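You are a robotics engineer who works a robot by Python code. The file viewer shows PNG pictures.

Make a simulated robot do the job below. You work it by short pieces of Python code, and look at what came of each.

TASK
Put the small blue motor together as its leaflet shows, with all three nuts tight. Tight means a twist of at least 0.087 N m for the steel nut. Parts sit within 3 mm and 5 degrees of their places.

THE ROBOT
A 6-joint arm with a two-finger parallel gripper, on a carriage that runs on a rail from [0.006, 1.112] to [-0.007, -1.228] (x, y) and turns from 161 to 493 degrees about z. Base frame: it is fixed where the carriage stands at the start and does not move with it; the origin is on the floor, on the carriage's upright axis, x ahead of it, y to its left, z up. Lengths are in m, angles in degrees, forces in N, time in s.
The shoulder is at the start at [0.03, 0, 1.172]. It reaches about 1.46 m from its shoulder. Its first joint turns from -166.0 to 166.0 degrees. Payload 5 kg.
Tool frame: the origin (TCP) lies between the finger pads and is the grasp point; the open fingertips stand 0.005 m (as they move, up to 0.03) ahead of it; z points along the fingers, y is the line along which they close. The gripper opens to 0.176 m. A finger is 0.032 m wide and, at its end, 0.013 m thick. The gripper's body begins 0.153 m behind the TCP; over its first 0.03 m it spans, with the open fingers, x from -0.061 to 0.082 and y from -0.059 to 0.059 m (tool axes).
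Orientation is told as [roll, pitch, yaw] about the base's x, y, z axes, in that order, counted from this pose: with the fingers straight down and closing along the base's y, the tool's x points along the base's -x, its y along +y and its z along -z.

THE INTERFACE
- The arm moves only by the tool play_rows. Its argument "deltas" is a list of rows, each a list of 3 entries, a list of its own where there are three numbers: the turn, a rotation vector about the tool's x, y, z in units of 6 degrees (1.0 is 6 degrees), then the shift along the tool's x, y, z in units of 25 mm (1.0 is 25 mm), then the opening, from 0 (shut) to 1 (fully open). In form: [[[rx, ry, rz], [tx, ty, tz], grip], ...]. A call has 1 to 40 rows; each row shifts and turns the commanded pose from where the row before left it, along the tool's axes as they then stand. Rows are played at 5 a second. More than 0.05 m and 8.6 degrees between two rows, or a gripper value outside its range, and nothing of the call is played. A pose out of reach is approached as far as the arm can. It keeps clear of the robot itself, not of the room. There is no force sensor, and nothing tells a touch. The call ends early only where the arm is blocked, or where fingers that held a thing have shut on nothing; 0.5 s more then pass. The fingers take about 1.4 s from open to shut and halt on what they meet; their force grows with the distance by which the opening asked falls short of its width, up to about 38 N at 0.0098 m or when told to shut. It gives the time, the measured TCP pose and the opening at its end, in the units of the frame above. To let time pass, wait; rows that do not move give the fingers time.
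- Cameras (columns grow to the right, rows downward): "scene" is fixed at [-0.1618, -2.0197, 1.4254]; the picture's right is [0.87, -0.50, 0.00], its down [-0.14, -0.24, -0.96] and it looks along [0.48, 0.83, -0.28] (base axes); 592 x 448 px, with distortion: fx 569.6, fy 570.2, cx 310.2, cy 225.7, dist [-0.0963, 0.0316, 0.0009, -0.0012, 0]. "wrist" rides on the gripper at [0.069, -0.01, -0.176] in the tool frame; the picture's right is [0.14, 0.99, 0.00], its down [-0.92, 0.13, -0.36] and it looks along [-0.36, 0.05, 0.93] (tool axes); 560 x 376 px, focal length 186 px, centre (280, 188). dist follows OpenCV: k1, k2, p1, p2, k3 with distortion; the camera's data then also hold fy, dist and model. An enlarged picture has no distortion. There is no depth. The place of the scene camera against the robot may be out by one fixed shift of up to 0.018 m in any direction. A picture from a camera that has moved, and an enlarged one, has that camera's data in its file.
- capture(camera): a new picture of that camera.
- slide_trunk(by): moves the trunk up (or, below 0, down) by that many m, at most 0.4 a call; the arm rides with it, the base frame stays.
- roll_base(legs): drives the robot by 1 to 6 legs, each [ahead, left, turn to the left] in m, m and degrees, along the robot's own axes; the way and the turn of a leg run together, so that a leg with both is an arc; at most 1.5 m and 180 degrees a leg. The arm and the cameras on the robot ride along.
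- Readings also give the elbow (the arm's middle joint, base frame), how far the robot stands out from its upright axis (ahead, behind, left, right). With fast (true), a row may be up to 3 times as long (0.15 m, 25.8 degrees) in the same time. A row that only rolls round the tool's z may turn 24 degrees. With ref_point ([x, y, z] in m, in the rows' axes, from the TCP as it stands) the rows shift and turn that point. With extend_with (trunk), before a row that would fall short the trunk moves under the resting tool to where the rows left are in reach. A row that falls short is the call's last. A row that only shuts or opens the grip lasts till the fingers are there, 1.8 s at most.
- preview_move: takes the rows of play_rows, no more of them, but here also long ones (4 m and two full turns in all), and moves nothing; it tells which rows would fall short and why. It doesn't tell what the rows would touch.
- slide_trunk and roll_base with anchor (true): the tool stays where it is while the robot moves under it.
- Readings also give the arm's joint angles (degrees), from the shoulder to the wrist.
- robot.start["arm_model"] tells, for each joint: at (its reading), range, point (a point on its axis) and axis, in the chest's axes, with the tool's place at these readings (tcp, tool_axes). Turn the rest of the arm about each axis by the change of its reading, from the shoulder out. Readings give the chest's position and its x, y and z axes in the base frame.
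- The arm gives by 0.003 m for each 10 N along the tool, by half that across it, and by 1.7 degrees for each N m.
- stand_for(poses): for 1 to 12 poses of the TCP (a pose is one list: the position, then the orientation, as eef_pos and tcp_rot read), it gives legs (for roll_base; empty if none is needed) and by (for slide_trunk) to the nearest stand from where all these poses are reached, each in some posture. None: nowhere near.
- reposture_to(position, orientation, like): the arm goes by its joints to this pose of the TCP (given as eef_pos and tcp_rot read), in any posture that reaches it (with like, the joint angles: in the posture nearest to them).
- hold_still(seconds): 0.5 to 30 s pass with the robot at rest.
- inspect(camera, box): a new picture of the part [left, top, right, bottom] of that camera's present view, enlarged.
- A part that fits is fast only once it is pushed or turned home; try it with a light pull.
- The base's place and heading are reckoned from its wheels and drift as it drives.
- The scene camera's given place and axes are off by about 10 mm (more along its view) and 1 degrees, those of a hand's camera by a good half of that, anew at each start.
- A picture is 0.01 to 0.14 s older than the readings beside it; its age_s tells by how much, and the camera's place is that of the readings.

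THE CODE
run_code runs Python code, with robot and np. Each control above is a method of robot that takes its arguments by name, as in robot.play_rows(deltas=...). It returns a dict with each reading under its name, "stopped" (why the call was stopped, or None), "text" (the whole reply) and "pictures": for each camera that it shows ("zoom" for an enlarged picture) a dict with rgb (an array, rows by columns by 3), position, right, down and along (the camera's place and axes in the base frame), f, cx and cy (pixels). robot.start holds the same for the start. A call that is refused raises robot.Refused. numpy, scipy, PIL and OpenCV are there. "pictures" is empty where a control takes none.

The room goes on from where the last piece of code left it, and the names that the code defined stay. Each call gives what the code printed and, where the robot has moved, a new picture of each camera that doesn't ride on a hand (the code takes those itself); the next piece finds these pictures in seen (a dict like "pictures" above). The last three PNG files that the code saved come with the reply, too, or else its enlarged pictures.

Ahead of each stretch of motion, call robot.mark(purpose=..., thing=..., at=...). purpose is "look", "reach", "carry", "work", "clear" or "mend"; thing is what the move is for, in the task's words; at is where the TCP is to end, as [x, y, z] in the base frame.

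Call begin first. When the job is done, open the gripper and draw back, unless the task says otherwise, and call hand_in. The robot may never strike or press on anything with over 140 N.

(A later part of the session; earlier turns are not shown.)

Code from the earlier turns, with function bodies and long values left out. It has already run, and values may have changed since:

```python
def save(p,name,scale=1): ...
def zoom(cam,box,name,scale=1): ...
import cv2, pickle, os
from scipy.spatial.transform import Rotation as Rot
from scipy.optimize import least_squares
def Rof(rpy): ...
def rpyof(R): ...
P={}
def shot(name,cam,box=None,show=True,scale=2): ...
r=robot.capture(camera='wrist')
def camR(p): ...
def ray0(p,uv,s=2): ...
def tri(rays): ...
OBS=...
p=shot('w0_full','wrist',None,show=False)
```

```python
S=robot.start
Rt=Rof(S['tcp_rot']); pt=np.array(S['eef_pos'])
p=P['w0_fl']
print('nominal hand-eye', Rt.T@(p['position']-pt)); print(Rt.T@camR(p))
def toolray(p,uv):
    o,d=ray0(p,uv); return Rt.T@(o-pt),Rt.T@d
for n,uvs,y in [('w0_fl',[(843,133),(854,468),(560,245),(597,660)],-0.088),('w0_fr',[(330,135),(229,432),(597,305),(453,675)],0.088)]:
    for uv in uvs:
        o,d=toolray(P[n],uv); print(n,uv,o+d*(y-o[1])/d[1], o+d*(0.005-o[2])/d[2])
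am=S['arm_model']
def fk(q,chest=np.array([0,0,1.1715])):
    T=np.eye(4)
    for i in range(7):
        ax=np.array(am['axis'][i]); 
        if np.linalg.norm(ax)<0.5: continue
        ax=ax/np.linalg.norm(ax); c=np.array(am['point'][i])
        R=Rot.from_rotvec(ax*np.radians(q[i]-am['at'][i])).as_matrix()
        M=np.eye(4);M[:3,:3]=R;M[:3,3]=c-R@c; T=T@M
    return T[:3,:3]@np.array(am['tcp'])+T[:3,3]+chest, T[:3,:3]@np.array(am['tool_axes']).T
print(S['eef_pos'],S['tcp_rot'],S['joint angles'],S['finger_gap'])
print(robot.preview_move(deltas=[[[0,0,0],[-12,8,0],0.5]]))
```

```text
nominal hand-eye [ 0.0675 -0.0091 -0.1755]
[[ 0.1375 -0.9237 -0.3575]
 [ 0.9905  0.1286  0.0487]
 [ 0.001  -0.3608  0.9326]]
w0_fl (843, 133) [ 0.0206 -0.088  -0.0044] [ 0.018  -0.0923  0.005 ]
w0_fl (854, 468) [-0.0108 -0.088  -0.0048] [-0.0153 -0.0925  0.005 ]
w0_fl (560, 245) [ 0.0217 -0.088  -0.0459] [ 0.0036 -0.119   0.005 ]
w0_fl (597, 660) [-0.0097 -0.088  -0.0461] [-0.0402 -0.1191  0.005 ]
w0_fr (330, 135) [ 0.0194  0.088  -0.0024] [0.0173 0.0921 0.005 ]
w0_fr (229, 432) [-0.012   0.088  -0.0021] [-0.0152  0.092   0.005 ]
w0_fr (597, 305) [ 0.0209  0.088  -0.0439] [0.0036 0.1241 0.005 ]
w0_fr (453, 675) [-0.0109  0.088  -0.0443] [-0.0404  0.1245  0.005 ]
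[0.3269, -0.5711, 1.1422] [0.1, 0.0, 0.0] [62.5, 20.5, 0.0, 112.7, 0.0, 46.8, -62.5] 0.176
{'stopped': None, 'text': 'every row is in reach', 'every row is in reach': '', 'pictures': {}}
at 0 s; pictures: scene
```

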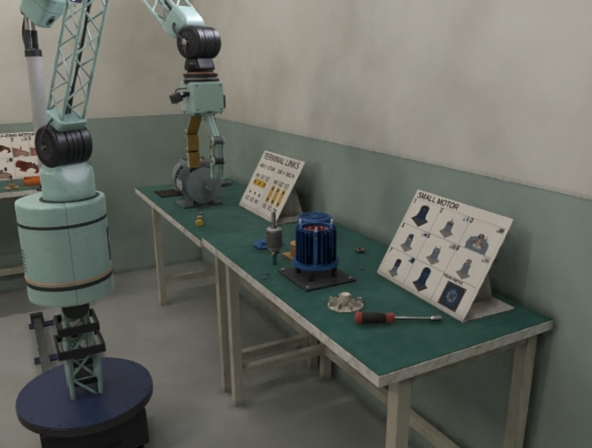

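```python
cmd={'p':np.array([0.3270,-0.5707,1.1420]),'R':Rof([0,0,0]),'g':1.0}
STOPS=[{'p':np.array(S['eef_pos']),'rpy':np.array(S['tcp_rot']),'gap':S['finger_gap'],'q':S['joint angles'],'cp':cmd['p'].copy(),'cR':cmd['R'].copy(),'chest':S['chest position']}]
for p in P.values(): p['stop']=0
def shot(name,cam,box=None,show=True,scale=2):
    if box is None:
        r=robot.capture(camera=cam); p=dict(r['pictures'][cam])
    else:
        r=robot.inspect(camera=cam,box=[float(b) for b in box]); p=dict(r['pictures']['zoom'])
    p['cam']=cam; p['stop']=len(STOPS)-1; P[name]=p
    if show: save(p,name+'.png',scale)
    return p
def record(r,quiet=False):
    st={'p':np.array(r['eef_pos']),'rpy':np.array(r['tcp_rot']),'gap':r['finger_gap'],'q':r['joint angles'],'cp':cmd['p'].copy(),'cR':cmd['R'].copy(),'chest':r['chest position'],'t':r['t'],'g':cmd['g']}
    STOPS.append(st)
    if not quiet or r['stopped']:
        print('stop',len(STOPS)-1,'t',r['t'],'pos',st['p'],'rot',st['rpy'],'gap',st['gap'],'| meas-cmd mm',np.round((st['p']-cmd['p'])*1000,1),'cmd rot',np.round(rpyof(cmd['R']),2),'q7',st['q'][6],'chest z',st['chest'][2],'STOPPED:' if r['stopped'] else '',r['stopped'] or '')
    return st
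def rows_from(poses):
    rows=[];p=cmd['p'].copy();R=cmd['R'].copy()
    for (p1,R1,g) in poses:
        t=R.T@(p1-p)/0.025; rv=np.degrees(Rot.from_matrix(R.T@R1).as_rotvec())/6
        t[np.abs(t)<1e-7]=0; rv[np.abs(rv)<1e-7]=0
        rows.append([[float(x) for x in rv],[float(x) for x in t],float(np.clip(g,0,1))]); p=p1;R=R1
    return rows
def play(poses,quiet=False):
    r=None
    for i in range(0,len(poses),40):
        ch=poses[i:i+40]
        r=robot.play_rows(deltas=rows_from(ch))
        cmd['p'],cmd['R'],cmd['g']=np.array(ch[-1][0],float),ch[-1][1].copy(),ch[-1][2]
        record(r,quiet)
        if r['stopped']: print(r['text']); break
    return r
def Rz(a): return Rot.from_euler('z',a,degrees=True).as_matrix()
def plan(wps,dyaw=0.,g=None,step=0.04,acc=0.012,blend=0.04,R1=None,gspan=(0,1),rspan=(0,1),endstep=None,rstep=7.5):
    """smooth path through wps (rounded corners); yaw and grip change on the way"""
    pts=[cmd['p'].copy()]+[np.array(w,float) for w in wps]
    dense=[pts[0]]
    for i in range(1,len(pts)-1):
        a,b,c=pts[i-1],pts[i],pts[i+1]
        la,lc=np.linalg.norm(b-a),np.linalg.norm(c-b)
        bl=blend[i-1] if np.ndim(blend) else blend
        r=min(bl,la*0.5,lc*0.5)
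        s=b+(a-b)/la*r; e=b+(c-b)/lc*r
        for u in np.linspace(0,1,12): dense.append((1-u)**2*s+2*u*(1-u)*b+u*u*e)
    dense.append(pts[-1]); dense=np.array(dense)
    sl=np.r_[0,np.cumsum(np.linalg.norm(np.diff(dense,axis=0),axis=1))]; L=sl[-1]
    Rs=cmd['R'].copy(); g0=cmd['g']; g1=g0 if g is None else g
    extra=np.zeros(3) if R1 is None else Rot.from_matrix(R1@(Rz(dyaw)@Rs).T).as_rotvec()
    def ease(u,sp):
        x=np.clip((u-sp[0])/(sp[1]-sp[0]),0,1); return x if sp==(0,1) else 0.5*x+0.5*(x*x*(3-2*x))
    ss=np.linspace(0,L,2001); sm=(ss[1:]+ss[:-1])/2
    v=np.minimum(step,np.minimum(np.sqrt(2*acc*sm),np.sqrt(2*(endstep or acc)*(L-sm))))
    ang=abs(dyaw)+np.degrees(np.linalg.norm(extra))
    if ang>0:
        dr=np.diff(ease(ss/L,rspan))*ang/np.diff(ss); v=np.minimum(v,rstep/np.maximum(dr,1e-9))
    tt=np.r_[0,np.cumsum(np.diff(ss)/v)]; n=max(1,int(np.ceil(tt[-1])))
    out=[]
    for k in range(1,n+1):
        s=np.interp(tt[-1]*k/n,tt,ss); u=s/L
        p=np.array([np.interp(s,sl,dense[:,j]) for j in range(3)]); e=ease(u,rspan)
        out.append((p,Rot.from_rotvec(extra*e).as_matrix()@Rz(dyaw*e)@Rs,g0+(g1-g0)*ease(u,gspan)))
    return out
def go(wps,quiet=False,**k): return play(plan(wps,**k),quiet)
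ps=plan([[0.56,-0.44,1.09]],dyaw=35,g=0.6)
print(len(ps),robot.preview_move(deltas=rows_from(ps))['text'])
robot.mark(purpose='reach',thing='rotor',at=[0.64,-0.365,0.945])
r=play(ps); print(r['text'])
p=shot('w1_full','wrist'); print({k:v for k,v in p.items() if k!='rgb'})
```

```text
11 every row is in reach
stop 1 t 2.8 pos [ 0.5589 -0.4416  1.0897] rot [-0.1  0.1 35.1] gap 0.1069 | meas-cmd mm [-1.1 -1.6 -0.3] cmd rot [ 0.  0. 35.] q7 -74.6 chest z 1.1715  
t: 2.8
eef_pos: [0.5589, -0.4416, 1.0897]
tcp_rot: [-0.1, 0.1, 35.1]
finger_gap: 0.1069
joint angles: [39.7, 26.7, 0.0, 109.7, -0.2, 43.6, -74.6]
elbow: [0.2848, -0.212, 1.7327]
joints allow a turn about the tool's z of: [240.0, -90.0]
trunk travel left (down, up): [-0.139, 0.211]
robot x, y, heading: [0.001, 0.0023, 0.1]
stands out: [0.633, 0.247, 1.343, 1.459]
chest position: [-0.0002, -0.0, 1.1715]
chest axes: [[1.0, 0.0, 0.0], [0.0, 1.0, -0.0001], [0.0, 0.0001, 1.0]]
{'position': array([ 0.5099, -0.4887,  1.2659]), 'right': array([-0.6818,  0.7316, -0.0014]), 'down': array([0.6822, 0.6365, 0.3599]), 'along': array([ 0.2641,  0.2445, -0.933 ]), 'f': 185.9, 'cx': 280.0, 'cy': 188.0, 'age_s': 0.027, 'cam': 'wrist', 'stop': 1}
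at 3 s; pictures: scene, w1_full.png
```

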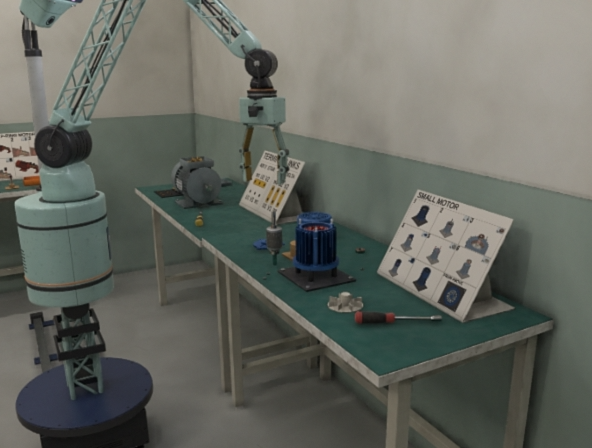

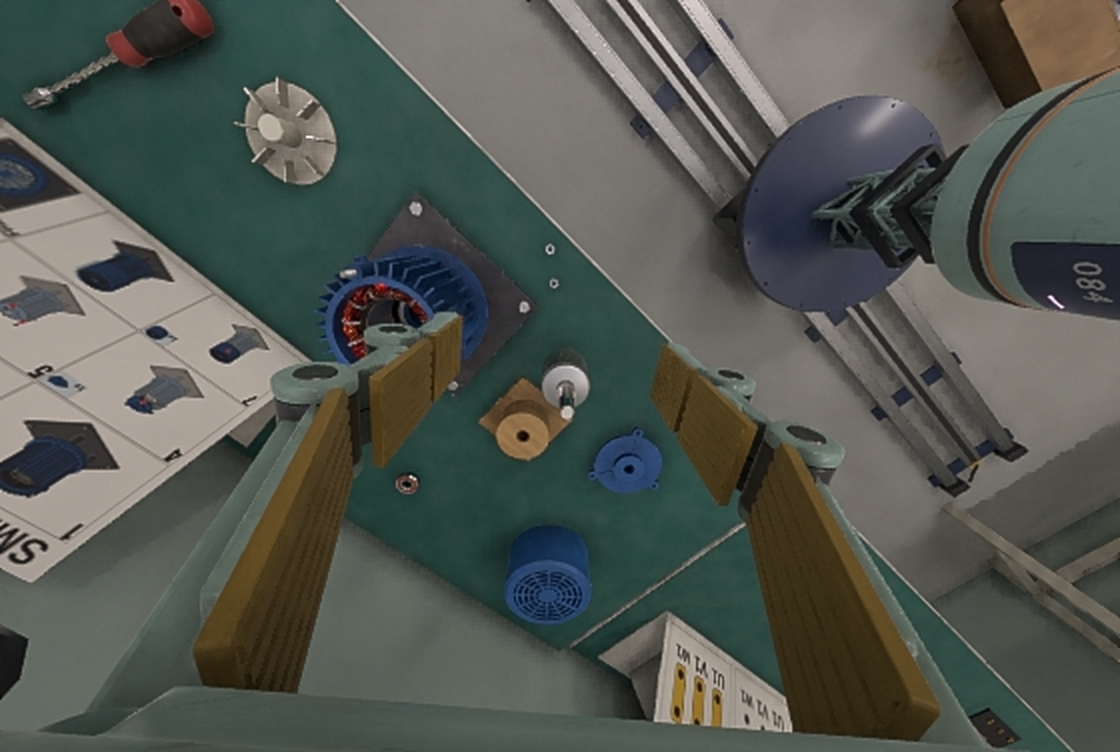

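```python
def he(p):
    st=STOPS[p['stop']]; R=Rof(st['rpy']); return R.T@(p['position']-st['p']), R.T@camR(p)
print(*he(P['w1_full']),sep='\n'); print(fk(STOPS[1]['q'])[0], fk(STOPS[0]['q'])[0])
shot('w1_a','wrist',[195,92,300,167])
shot('w1_b','wrist',[235,172,345,252])
shot('w1_c','wrist',[185,225,310,315])
shot('w1_d','wrist',[110,30,215,110],show=False)
shot('w1_e','wrist',[150,115,245,185],show=False)
shot('w1_f','wrist',[310,160,403,222],show=False)
shot('s1_fing','scene',[220,115,320,191],show=False)
print(P['w1_c']['position'],P['w1_f']['position'])
```

```text
[ 0.0675 -0.0107 -0.1761]
[[ 0.1372 -0.9235 -0.3583]
 [ 0.9905  0.1278  0.0497]
 [-0.0001 -0.3617  0.9323]]
[ 0.5597 -0.4408  1.089 ] [ 0.3271 -0.5707  1.142 ]
[ 0.5099 -0.4887  1.2659] [ 0.5099 -0.4887  1.2659]
at 3 s; pictures: w1_a.png, w1_b.png, w1_c.png
```

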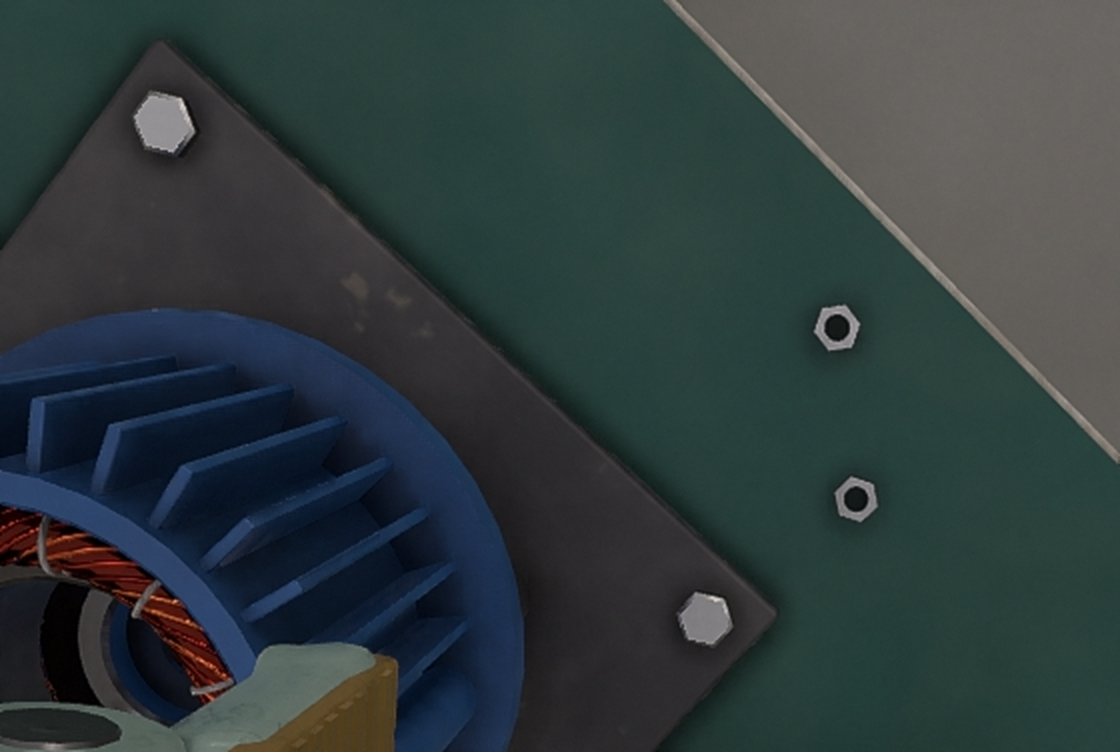

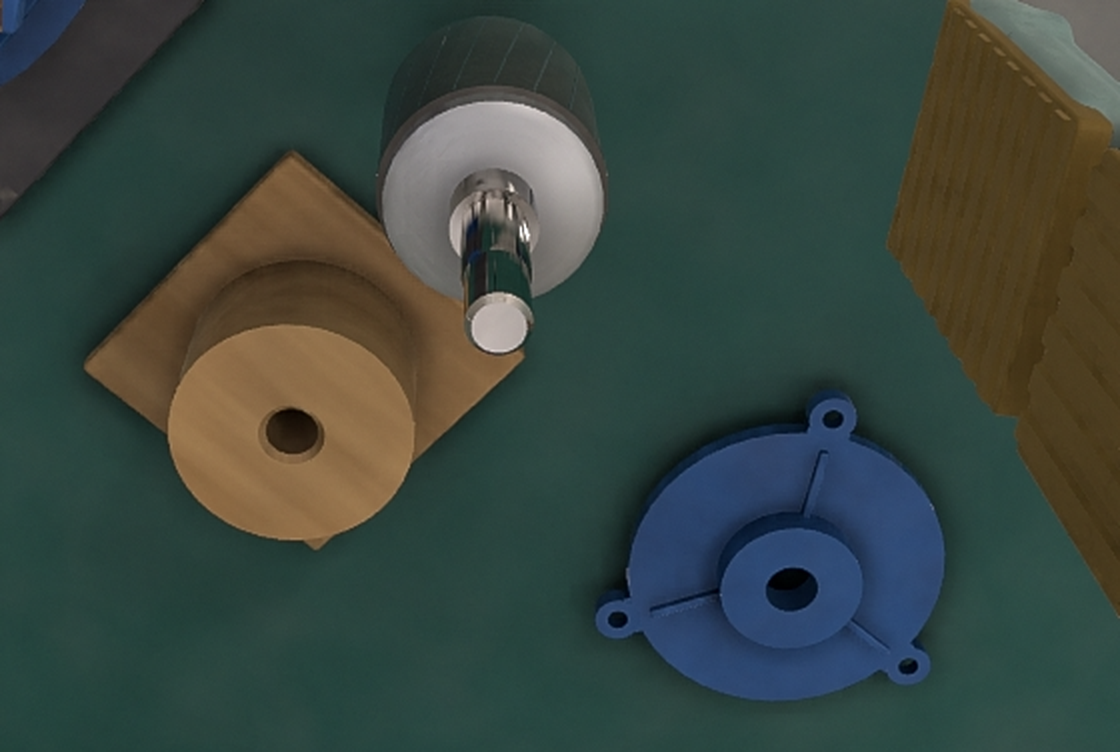

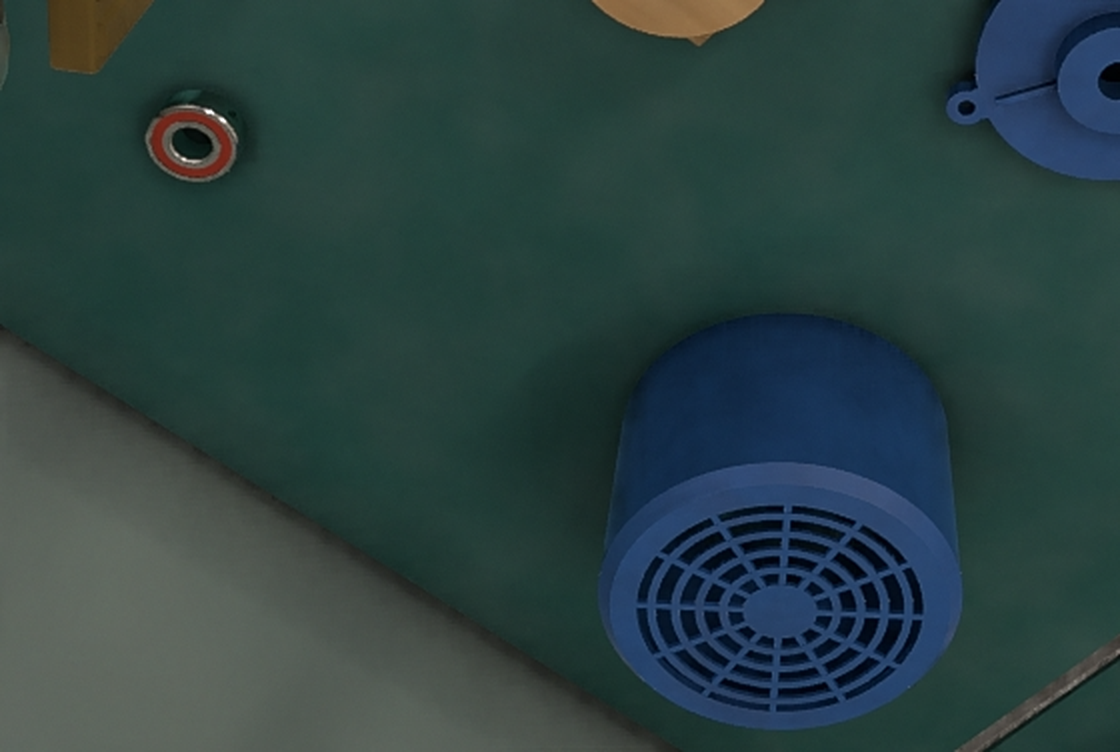

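```python
for n in ['w1_d','w1_e','s1_fing']: save(P[n],n+'.png',2)
```

```text
at 3 s; pictures: w1_d.png, w1_e.png, s1_fing.png
```

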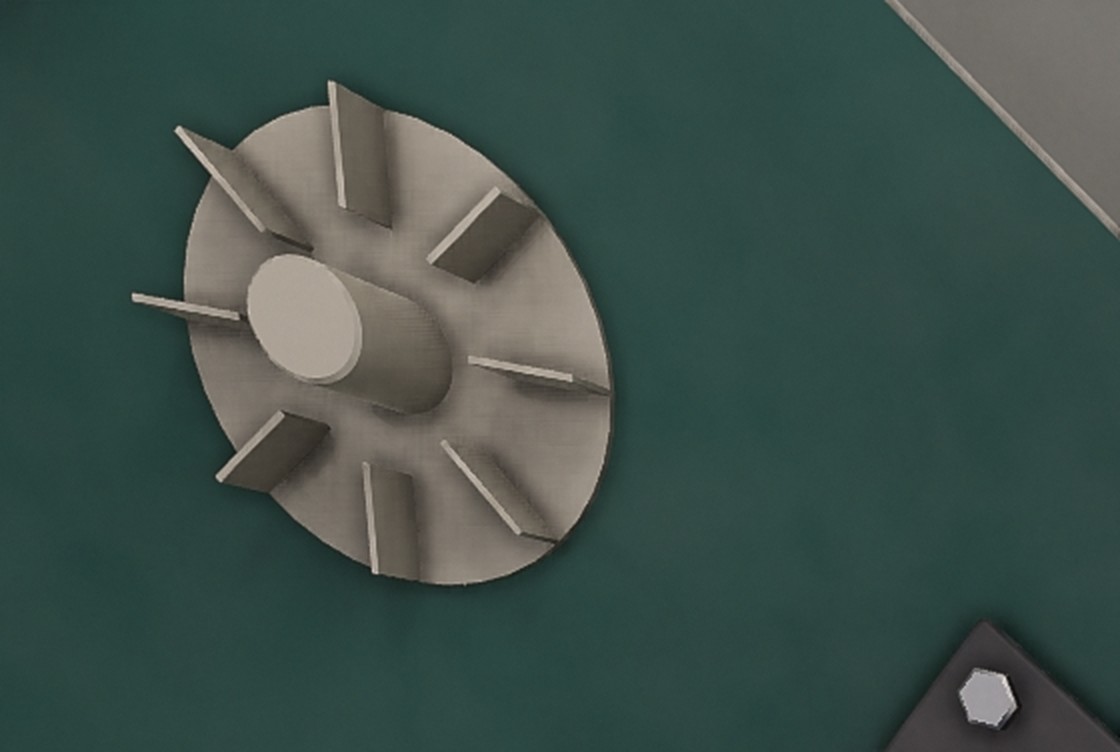

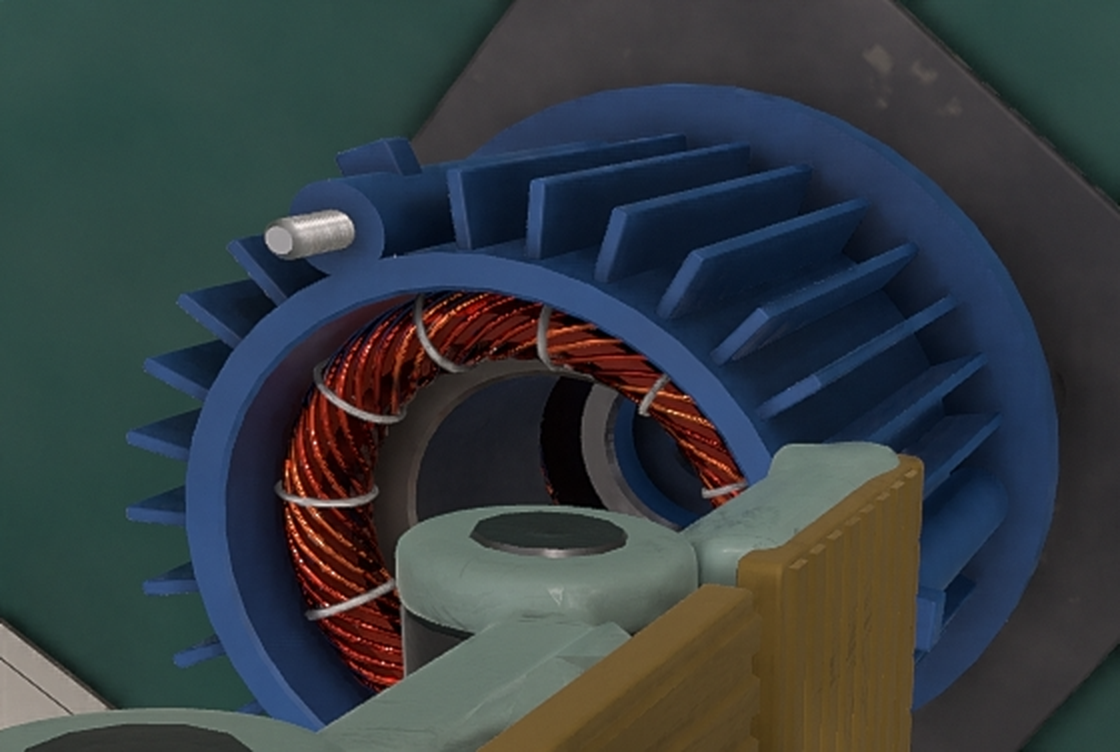

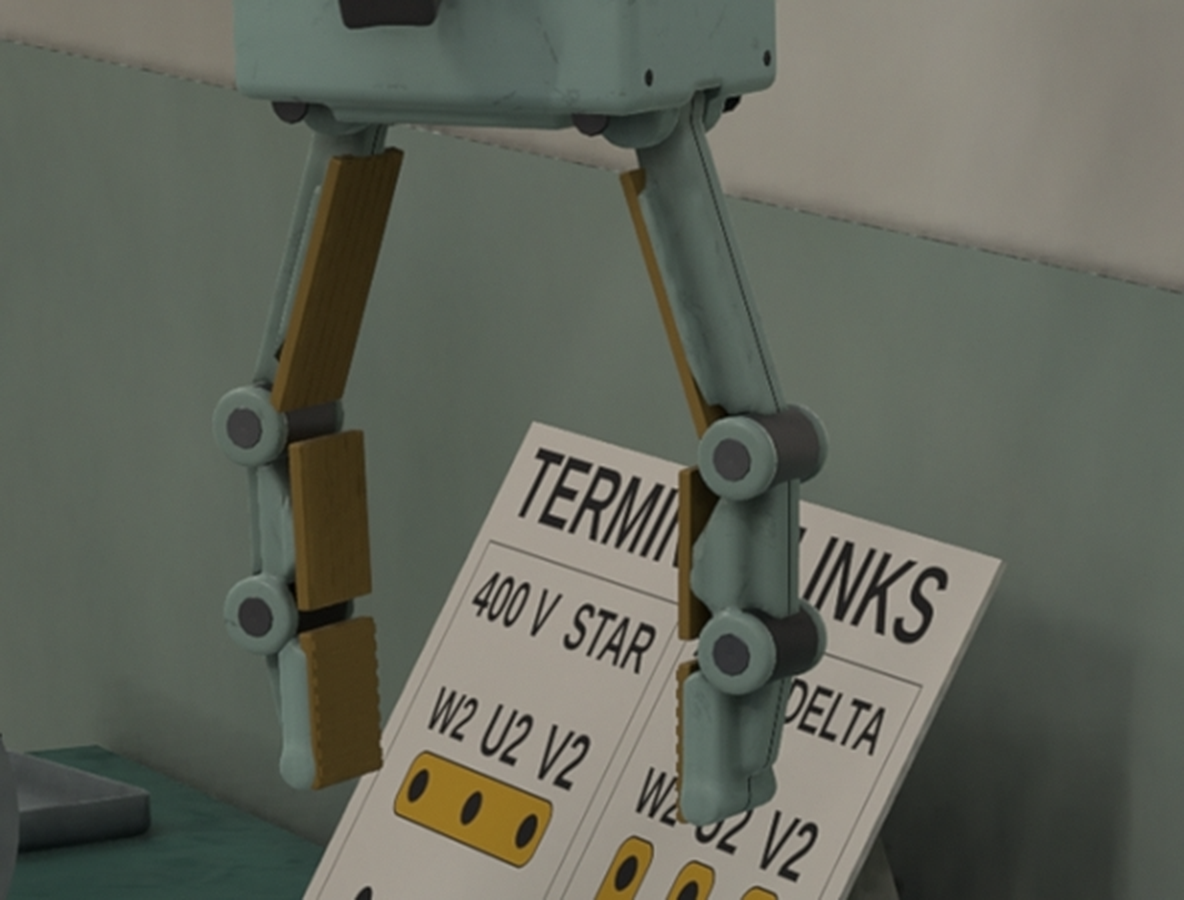

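```python
def add(name,pic,uv): OBS.setdefault(name,[]); OBS[name]=[o for o in OBS[name] if o[0]!=pic]+[(pic,tuple(uv))]
for a in [('rotor_top','w1_b',(499,327)),('nutA','w1_a',(856,499)),('nutB','w1_a',(837,328)),('bolt1','w1_a',(705,619)),('bolt2','w1_a',(163,123)),('bolt2','w1_d',(987,698)),
 ('bearing','w1_c',(191,144)),('cowl','w1_c',(780,612)),('fan','w1_d',(302,316)),('fan','w0_fan',(732,360)),('stud2','w1_e',(279,240)),
 ('sh_c','w1_b',(792,589)),('sh_c','w0_shield',(526,395)),('sh_1','w1_b',(833,419)),('sh_1','w0_shield',(463,228)),('sh_2','w1_b',(908,666)),('sh_2','w0_shield',(696,386)),('sh_3','w1_b',(618,620)),('sh_3','w0_shield',(373,493)),
 ('wood','w1_b',(292,435)),('wood','w0_motor',(902,492))]: add(*a)
FOBS=[('w0_fl','cap',-1,(264,214)),('w0_fr','cap',1,(857,351)),('s_fing','cap',1,(315,489)),('s_fing','cap',-1,(614,609)),
('s_fing','tp',1,(355,683)),('s_fing','tm',1,(480,673)),('s_fing','up',1,(343,513)),('s_fing','um',1,(470,504)),
('w0_fl','tp',-1,(843,131)),('w0_fl','tm',-1,(854,468)),('w0_fl','up',-1,(560,245)),('w0_fl','um',-1,(595,662)),
('w0_fr','tp',1,(329,133)),('w0_fr','tm',1,(229,432)),('w0_fr','up',1,(597,305)),('w0_fr','um',1,(455,678)),
('w1_e','cap',-1,(549,530)),('w1_e','tp',-1,(922,458)),('w1_b','tm',1,(888,246)),
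('s1_fing','cap',1,(254,616)),('s1_fing','cap',-1,(729,654)),('s1_fing','tp',1,(319,788)),('s1_fing','tm',1,(382,768)),('s1_fing','up',1,(311,632)),('s1_fing','um',1,(374,617))]
HE_t=np.array([0.0675,-0.0099,-0.1758]); 
M=(he(P['w0_fl'])[1]+he(P['w1_full'])[1]); U,_,Vt=np.linalg.svd(M); HE_R=U@Vt
SC_t=np.array(P['s_motor']['position']); SC_R=camR(P['s_motor'])
def E(v): return Rot.from_rotvec(v).as_matrix()
CAL={}
def nrm(p,uv,s=2): return np.array([(uv[0]/s-p['cx'])/p['f'],(uv[1]/s-p['cy'])/p['f']])
def ztip(gap,F=None):
    F=CAL['F'] if F is None else F
    L,h0,zm=F[5:8]; return zm-L+np.sqrt(L*L-(gap/2-h0)**2)
def fpt(kind,sg,gap,F):
    z=ztip(gap,F);h=gap/2
    if kind=='cap': return np.array([F[0],sg*(h+F[1]),z-F[2]])
    return np.array([F[3]*(1 if kind[1]=='p' else -1),sg*h,z-(F[4] if kind[0]=='u' else 0)])
F0=np.array([0.02,0.012,0.046,0.016,0.042,0.076,0.03,0.03])
LEVEL=[['nutA','nutB'],['bolt1','bolt2','bolt3'],['stud1','stud2','stud3'],['sh_1','sh_2','sh_3']]
def BA(verbose=True):
    names=[k for k,v in OBS.items() if len({(P[n]['cam']=='wrist')*(1+P[n]['stop']) for n,_ in v})>1]
    stops=sorted({P[n]['stop'] for k in names for n,_ in OBS[k] if P[n]['cam']=='wrist'}|{P[o[0]]['stop'] for o in FOBS})
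    X0={k:CAL.get('X',{}).get(k,tri([ray0(P[n],uv) for n,uv in OBS[k]])[0]) for k in names}
    wp={}
    for p in P.values():
        if p['cam']=='wrist': wp[p['stop']]=(np.array(p['position']),camR(p))
    Rrd={s:Rof(STOPS[s]['rpy']) for s in stops}
    def un(x):
        d={'sc_t':SC_t+x[0:3],'sc_R':E(x[3:6])@SC_R,'he_t':HE_t+x[6:9],'he_R':E(x[9:12])@HE_R,'F':F0+x[12:20],'n_t':HE_t+x[20:23],'n_R':E(x[23:26])@HE_R};i=26
        d['T']={}
        for s in stops:
            d['T'][s]=(STOPS[s]['p']+x[i:i+3],E(x[i+3:i+6])@Rrd[s],STOPS[s]['gap']+x[i+6]);i+=7
        d['X']={k:X0[k]+x[i+3*j:i+3*j+3] for j,k in enumerate(names)}
        return d
    def cam(d,p):
        if p['cam']=='scene': return d['sc_t'],d['sc_R']
        t,R,_=d['T'][p['stop']]; return t+R@d['he_t'],R@d['he_R']
    def res(x,lab=None):
        d=un(x);r=[x[0:3]/0.02,x[3:6]/0.02,x[6:9]/0.007,x[9:12]/0.012,x[12:20]/np.array([.01,.01,.01,.001,.005,.005,.01,.001]),[(ztip(0.176,d['F'])-0.005)/0.0006],x[20:23]/0.002,x[23:26]/0.003]
        i=26
        for s in stops:
            r+=[x[i:i+3]/0.0005,x[i+3:i+6]/0.001,[x[i+6]/0.0006]];i+=7
            if s in wp:
                t,R,_=d['T'][s]; r+=[(t+R@d['n_t']-wp[s][0])/SIGC[0],Rot.from_matrix(R@d['n_R']@wp[s][1].T).as_rotvec()/SIGC[1]]
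        def pr(p,X,uv,l):
            t,R=cam(d,p);c=R.T@(X-t);e=(c[:2]/c[2]-nrm(p,uv))*p['f']*2
            if lab is not None: lab.append((l,np.round(e,1)))
            return e
        for k in names:
            for n,uv in OBS[k]: r.append(pr(P[n],d['X'][k],uv,(k,n))/1.0)
        for n,kind,sg,uv in FOBS:
            t,R,g=d['T'][P[n]['stop']]
            r.append(pr(P[n],t+R@fpt(kind,sg,g,d['F']),uv,(kind,sg,n))/((1.5 if kind=='cap' else 4) if P[n]['cam']=='wrist' else (1 if kind=='cap' else 2)))
        for grp in LEVEL:
            z=np.array([d['X'][k][2] for k in grp if k in d['X']])
            if len(z)>1: r.append((z-z.mean())/0.0002)
        return np.concatenate(r)
    n=26+7*len(stops)+3*len(names)
    sol=least_squares(res,np.zeros(n),x_scale=0.001,loss='soft_l1',f_scale=2.0)
    d=un(sol.x);CAL.update(d);C=np.linalg.inv(sol.jac.T@sol.jac);sd=np.sqrt(np.diag(C))
    if verbose:
        x=sol.x
        print('cost',round(sol.cost,1),'scene dt',x[:3]*1e3,'dr',np.degrees(x[3:6]));print('he dt',x[6:9]*1e3,'+-',sd[6:9]*1e3,'dr',np.degrees(x[9:12]),'+-',np.degrees(sd[9:12]));print('F',d['F'])
        for j,s in enumerate(stops):
            if j<len(stops)-6: continue
            t,R,g=d['T'][s];print('stop',s,'est-read',np.round((t-STOPS[s]['p'])*1e3,1),'est-cmd',np.round((t-STOPS[s]['cp'])*1e3,1),'est-cam',np.round((t+R@d['n_t']-wp[s][0])*1e3,1) if s in wp else '',np.round(rpyof(R),2),'gap',round(g,4))
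        i=26+7*len(stops)
        for j,k in enumerate(names): print(k,d['X'][k],np.round(sd[i+3*j:i+3*j+3]*1e3,1))
        lab=[];res(sol.x,lab);print([l for l in lab if np.abs(l[1]).max()>3])
SIGC=[0.0005,0.001]
BA()
```

```text
cost 32.0 scene dt [  2.2298  -8.2163 -17.4365] dr [0.4615 0.1884 0.7859]
he dt [-4.7753 -0.7593  8.7318] +- [0.3247 0.3005 0.8148] dr [-0.4998  0.0242 -0.3019] +- [0.0733 0.09   0.0427]
F [0.0169 0.0172 0.0448 0.0158 0.0413 0.0789 0.0316 0.029 ]
stop 0 est-read [0.2 0.6 0.1] est-cmd [0.1 0.2 0.3] est-cam [ 0.2 -0.3  0.4] [ 0.04 -0.03  0.03] gap 0.1763
stop 1 est-read [-0.1 -0.3 -0.1] est-cmd [-1.2 -1.9 -0.4] est-cam [-0.4  0.1 -0.4] [-0.06  0.08 35.07] gap 0.1081
rotor_top [ 0.622  -0.3725  0.9477] [0.7 0.6 1. ]
nutA [ 0.5614 -0.4469  0.7646] [0.7 0.7 1.1]
nutB [ 0.5341 -0.4789  0.7645] [0.7 0.7 1.1]
bearing [ 0.9472 -0.4057  0.7698] [1.5 1.  1.4]
bolt1 [ 0.6099 -0.4554  0.7723] [0.8 0.7 1.1]
bolt2 [ 0.6093 -0.6265  0.7721] [0.8 0.7 1.1]
bolt3 [ 0.7609 -0.6279  0.7722] [1.1 0.9 1.2]
stud1 [ 0.657  -0.4912  0.9433] [0.8 0.7 1. ]
stud2 [ 0.6569 -0.5916  0.9432] [0.7 0.6 0.9]
stud3 [ 0.7434 -0.5421  0.9433] [1.  0.7 1. ]
fan [ 0.6459 -0.7778  0.7934] [0.9 0.9 1.1]
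cowl [ 0.912  -0.1341  0.8386] [1.7 1.6 1.5]
sh_c [ 0.6827 -0.1785  0.7844] [1.2 1.4 1.8]
sh_1 [ 0.6342 -0.209   0.7741] [1.  1.1 1.5]
sh_2 [ 0.6807 -0.1207  0.7741] [1.1 1.4 1.5]
sh_3 [ 0.7339 -0.2052  0.7741] [1.2 1.2 1.5]
wood [ 0.7358 -0.3423  0.8121] [1.4 1.  2. ]
[(('tp', -1, 'w0_fl'), array([-3.3, -3.8])), (('tm', -1, 'w0_fl'), array([-3.1, -5.4])), (('up', -1, 'w0_fl'), array([5.5, 7.2])), (('um', -1, 'w0_fl'), array([6. , 4.6])), (('tp', 1, 'w0_fr'), array([ 2.1, -5.6])), (('up', 1, 'w0_fr'), array([-2.8,  9.4])), (('um', 1, 'w0_fr'), array([-7.7, -0.8])), (('tp', -1, 'w1_e'), array([-3.1, -4.8])), (('tm', 1, 'w1_b'), array([ 1.1, -3.9]))]
at 3 s; pictures: none, as the robot has not moved
```

```python
def tcp(s=None):
    s=len(STOPS)-1 if s is None else s
    if s in CAL['T']: return CAL['T'][s][:2]
    st=STOPS[s]; ps=[st['p']];Rs=[Rof(st['rpy'])]
    for p in P.values():
        if p['cam']=='wrist' and p['stop']==s:
            R=camR(p)@CAL['n_R'].T; Rs.append(R); ps.append(p['position']-R@CAL['n_t']); break
    return np.mean(ps,0),Rot.from_matrix(np.array(Rs)).mean().as_matrix()
def cpose(p):
    if isinstance(p,str): p=P[p]
    if p['cam']=='scene': return CAL['sc_t'],CAL['sc_R']
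    t,R=tcp(p['stop']); return t+R@CAL['he_t'],R@CAL['he_R']
def ray(n,uv):
    t,R=cpose(n); d=R@np.r_[nrm(P[n],uv),1]; return t,d/np.linalg.norm(d)
def onz(n,uv,z): o,d=ray(n,uv); return o+d*(z-o[2])/d[2]
def proj(n,X):
    p=P[n];t,R=cpose(p);c=(np.atleast_2d(X)-t)@R
    return np.squeeze((c[:,:2]/c[:,2:]*p['f']+[p['cx'],p['cy']])*2)
def onaxis(n,uv,xy):
    """point on the ray nearest the vertical line at xy: (lateral offset to picture's right, z)"""
    o,d=ray(n,uv); s=np.dot(np.array(xy[:2])-o[:2],d[:2])/np.dot(d[:2],d[:2]); X=o+s*d
    r=np.array([d[1],-d[0]]);r/=np.linalg.norm(r); return round(float((X[:2]-xy[:2])@r),4),round(float(X[2]),4)
def box_at(cam,X,zoomf=6.0):
    if cam=='scene':
        c=(np.array(X)-CAL['sc_t'])@CAL['sc_R']
        uv=cv2.projectPoints(c[None],np.zeros(3),np.zeros(3),np.array([[569.6,0,310.2],[0,570.2,225.7],[0,0,1]]),np.array([-0.0963,0.0316,0.0009,-0.0012,0]))[0].ravel();W,H=592,448
    else:
        t,R=tcp();c=(np.array(X)-(t+R@CAL['he_t']))@(R@CAL['he_R']);uv=c[:2]/c[2]*185.9+[280,188];W,H=560,376
    w,h=W/zoomf,H/zoomf;u=np.clip(uv[0],w/2,W-w/2);v=np.clip(uv[1],h/2,H-h/2)
    return [round(u-w/2),round(v-h/2),round(u+w/2),round(v+h/2)]
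def look(name,cam,X,zoomf=6.0,show=True): return shot(name,cam,box_at(cam,X,zoomf),show)
X=CAL['X']; rot=X['rotor_top']; MC=(X['stud1']+X['stud2']+X['stud3'])/3; print(MC)
for l,uv in [('top L',(95,62)),('top R',(136,62)),('step',(95,122)),('step R',(139,122)),('collar top L',(88,193)),('collar top R',(147,193)),('ring top L',(42,230)),('ring top R',(193,230)),('core top L',(38,249)),('core top R',(199,249)),('core bot L',(43,402)),('core bot R',(199,402)),('ring bot',(49,419)),('brg top L',(72,446)),('brg top R',(174,446)),('brg bot L',(73,470)),('shaft bot L',(105,580)),('shaft bot R',(146,580))]:
    print(l,onaxis('s_motor',uv,rot))
for l,uv in [('rim L',(364,210)),('rim R',(690,210)),('rim in L',(383,210)),('rim in R',(670,210)),('fin L',(326,222)),('fin R',(728,222)),('flange top L',(300,535)),('flange top R',(754,535)),('flange bot L',(300,565))]:
    print(l,onaxis('s_motor',uv,MC))
print('stud base',onaxis('s_motor',(525,259),X['stud2']),onaxis('s_motor',(516,240),X['stud2']),onaxis('s_motor',(534,240),X['stud2']))
print('nutC',onz('s_motor',(983,620),0.7646))
print('leaflet',onz('s_motor',(1125,657),0.765))
for g in [0,0.01,0.012,0.02,0.03,0.04,0.06,0.1,0.13,0.15,0.176]: print(g,round(ztip(g),4))
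```

```text
[ 0.6857 -0.5416  0.9432]
top L (-0.0066, 0.9465)
top R (0.0072, 0.9461)
step (-0.0072, 0.9255)
step R (0.0077, 0.9251)
collar top L (-0.0102, 0.9006)
collar top R (0.0099, 0.9001)
ring top L (-0.0261, 0.888)
ring top R (0.0253, 0.8866)
core top L (-0.0277, 0.8813)
core top R (0.0272, 0.8798)
core bot L (-0.0275, 0.8265)
core bot R (0.0261, 0.825)
ring bot (-0.0256, 0.8203)
brg top L (-0.018, 0.8103)
brg top R (0.0171, 0.8093)
brg bot L (-0.0178, 0.8016)
shaft bot L (-0.0078, 0.761)
shaft bot R (0.0064, 0.7606)
rim L (-0.0518, 0.9269)
rim R (0.0522, 0.9264)
rim in L (-0.0457, 0.9267)
rim in R (0.0458, 0.9263)
fin L (-0.0639, 0.9232)
fin R (0.0643, 0.9226)
flange top L (-0.0738, 0.8181)
flange top R (0.0733, 0.8175)
flange bot L (-0.074, 0.8078)
stud base (-0.0001, 0.9267) (-0.0028, 0.9329) (0.0027, 0.9328)
nutC [ 0.8494 -0.5642  0.7646]
leaflet [ 0.8691 -0.6183  0.765 ]
0 0.0224
0.01 0.0244
0.012 0.0248
0.02 0.026
0.03 0.0273
0.04 0.0282
0.06 0.029
0.1 0.0268
0.13 0.0216
0.15 0.016
0.176 0.0053
at 3 s; pictures: none, as the robot has not moved
```

```python
robot.mark(purpose='reach',thing='rotor',at=[0.622,-0.3725,0.930])
r=go([[0.6228,-0.3713,1.03],[0.6228,-0.3713,0.992]],dyaw=25,g=0.23)
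shot('w2_full','wrist')
look('w2_a','wrist',[0.622,-0.3725,0.965],5)
look('s2_fing','scene',[0.622,-0.3725,0.99],6)
```

```text
stop 2 t 4.7 pos [ 0.6219 -0.3708  0.9918] rot [ 0.1  0.2 59.8] gap 0.0404 | meas-cmd mm [-0.9  0.5 -0.2] cmd rot [ 0.  0. 60.] q7 -91.5 chest z 1.1715
at 5 s; pictures: scene, w2_full.png, w2_a.png, s2_fing.png
```

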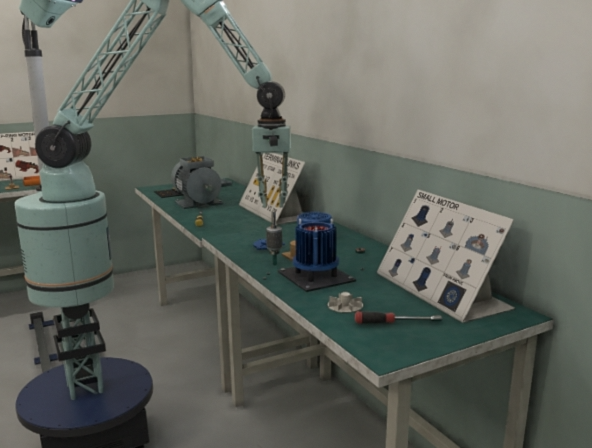

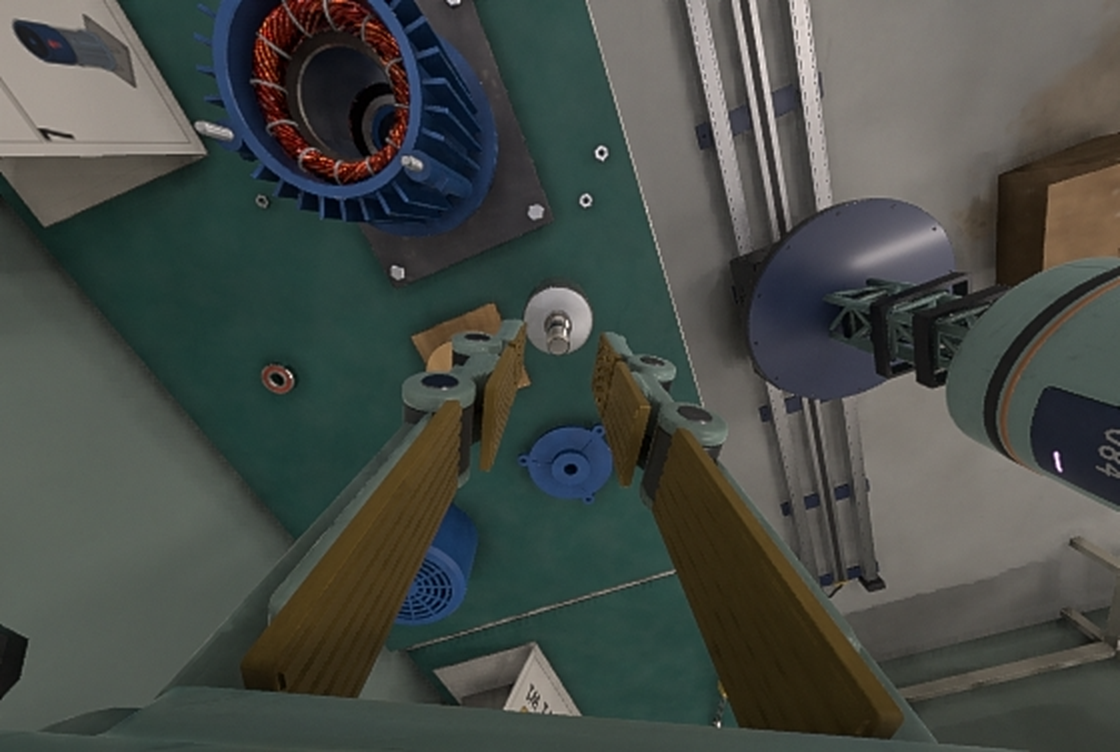

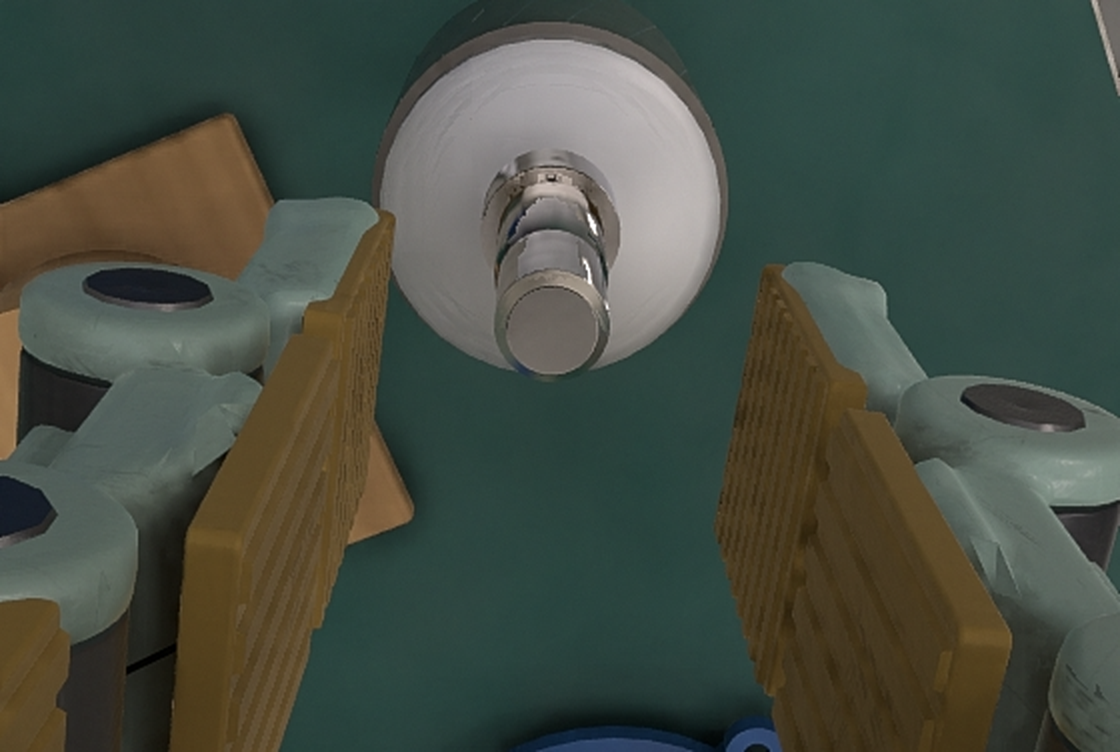

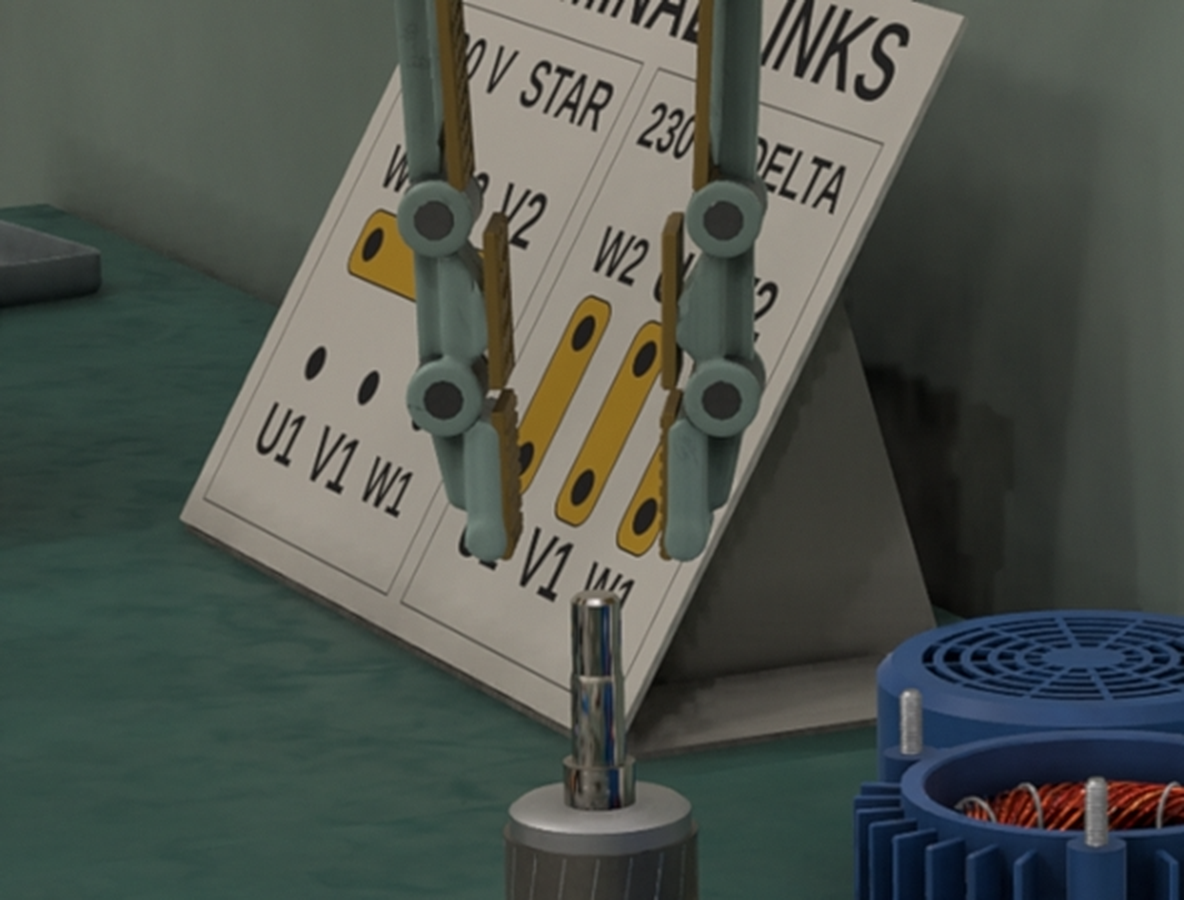

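```python
shot('w2_b','wrist',[90,0,240,110])
shot('w2_c','wrist',[185,62,315,148])
shot('w2_d','wrist',[240,200,333,262])
shot('w2_e','wrist',[95,160,188,222],show=False)
```

```text
at 5 s; pictures: w2_b.png, w2_c.png, w2_d.png
```

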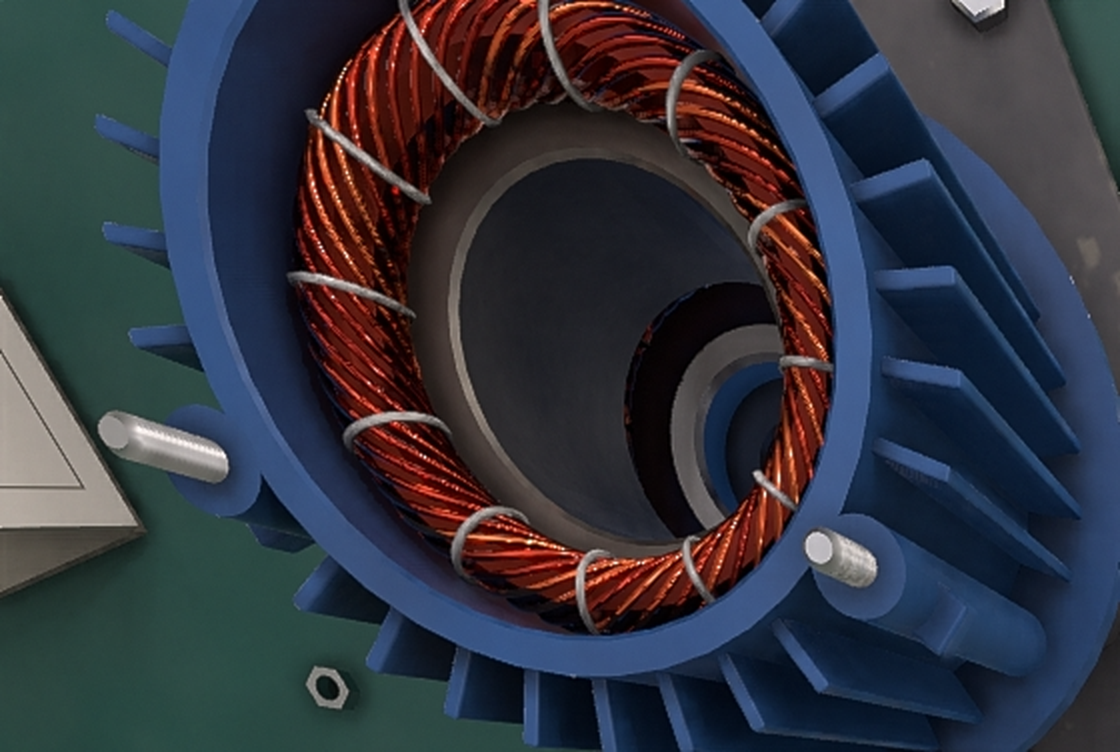

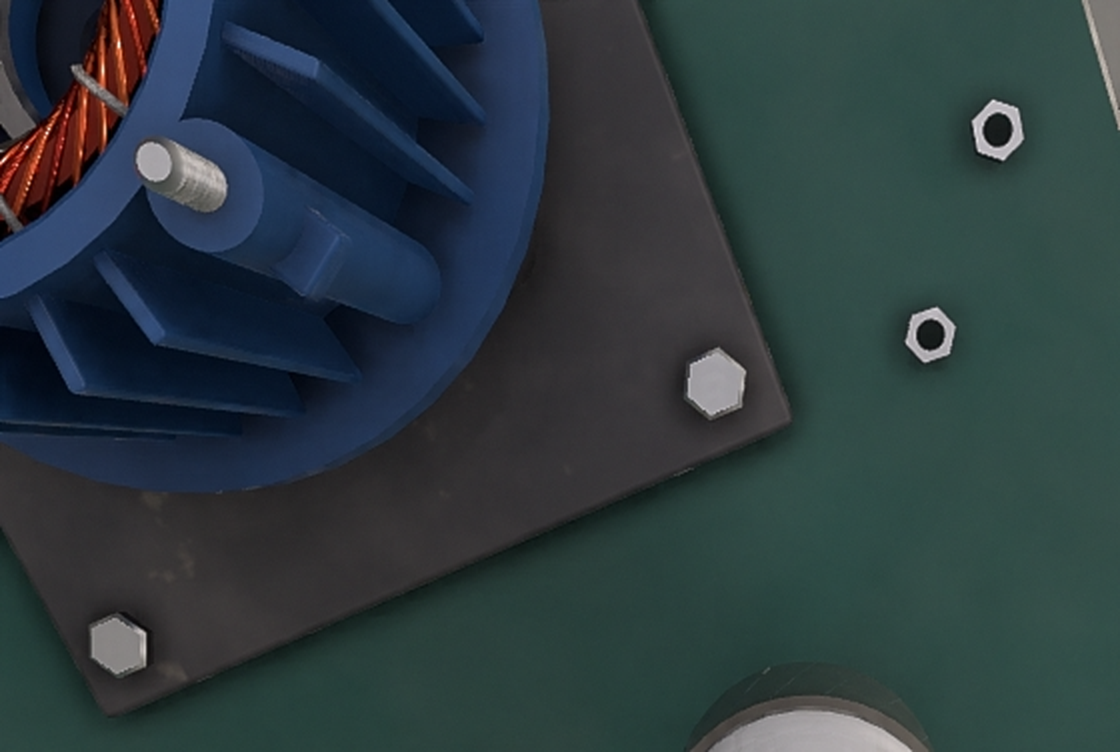

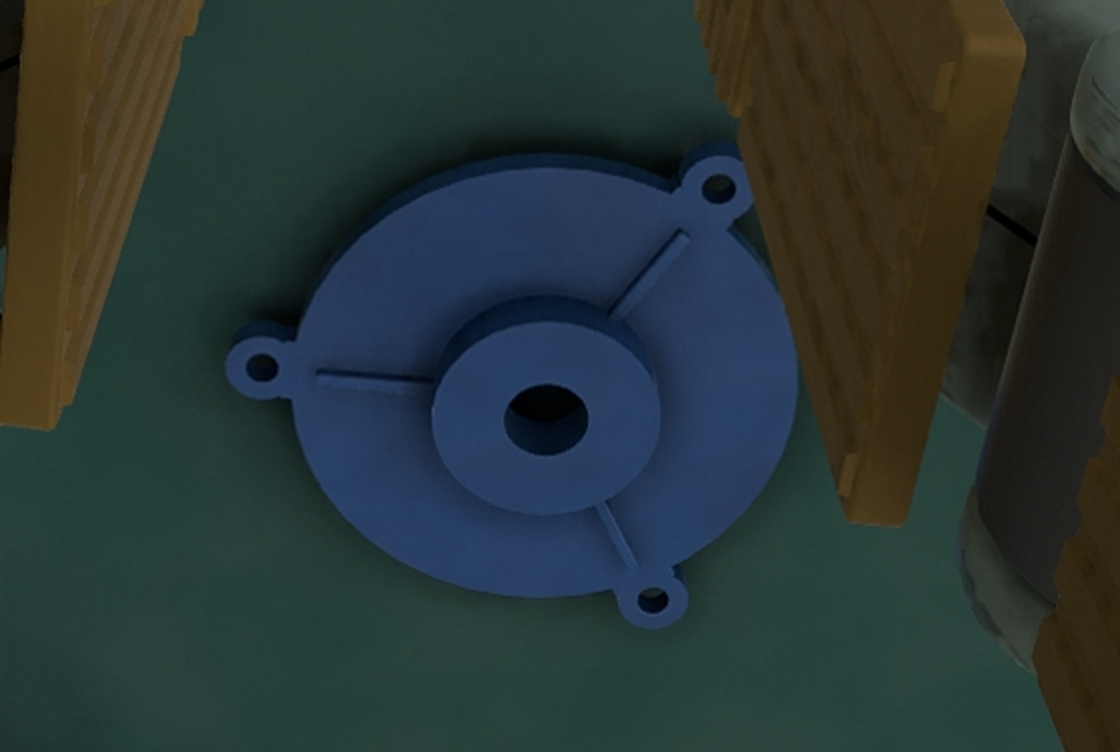

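```python
save(P['w2_e'],'w2_e.png',2)
shot('w2_f','wrist',[85,52,178,114])
```

```text
at 5 s; pictures: w2_e.png, w2_f.png
```

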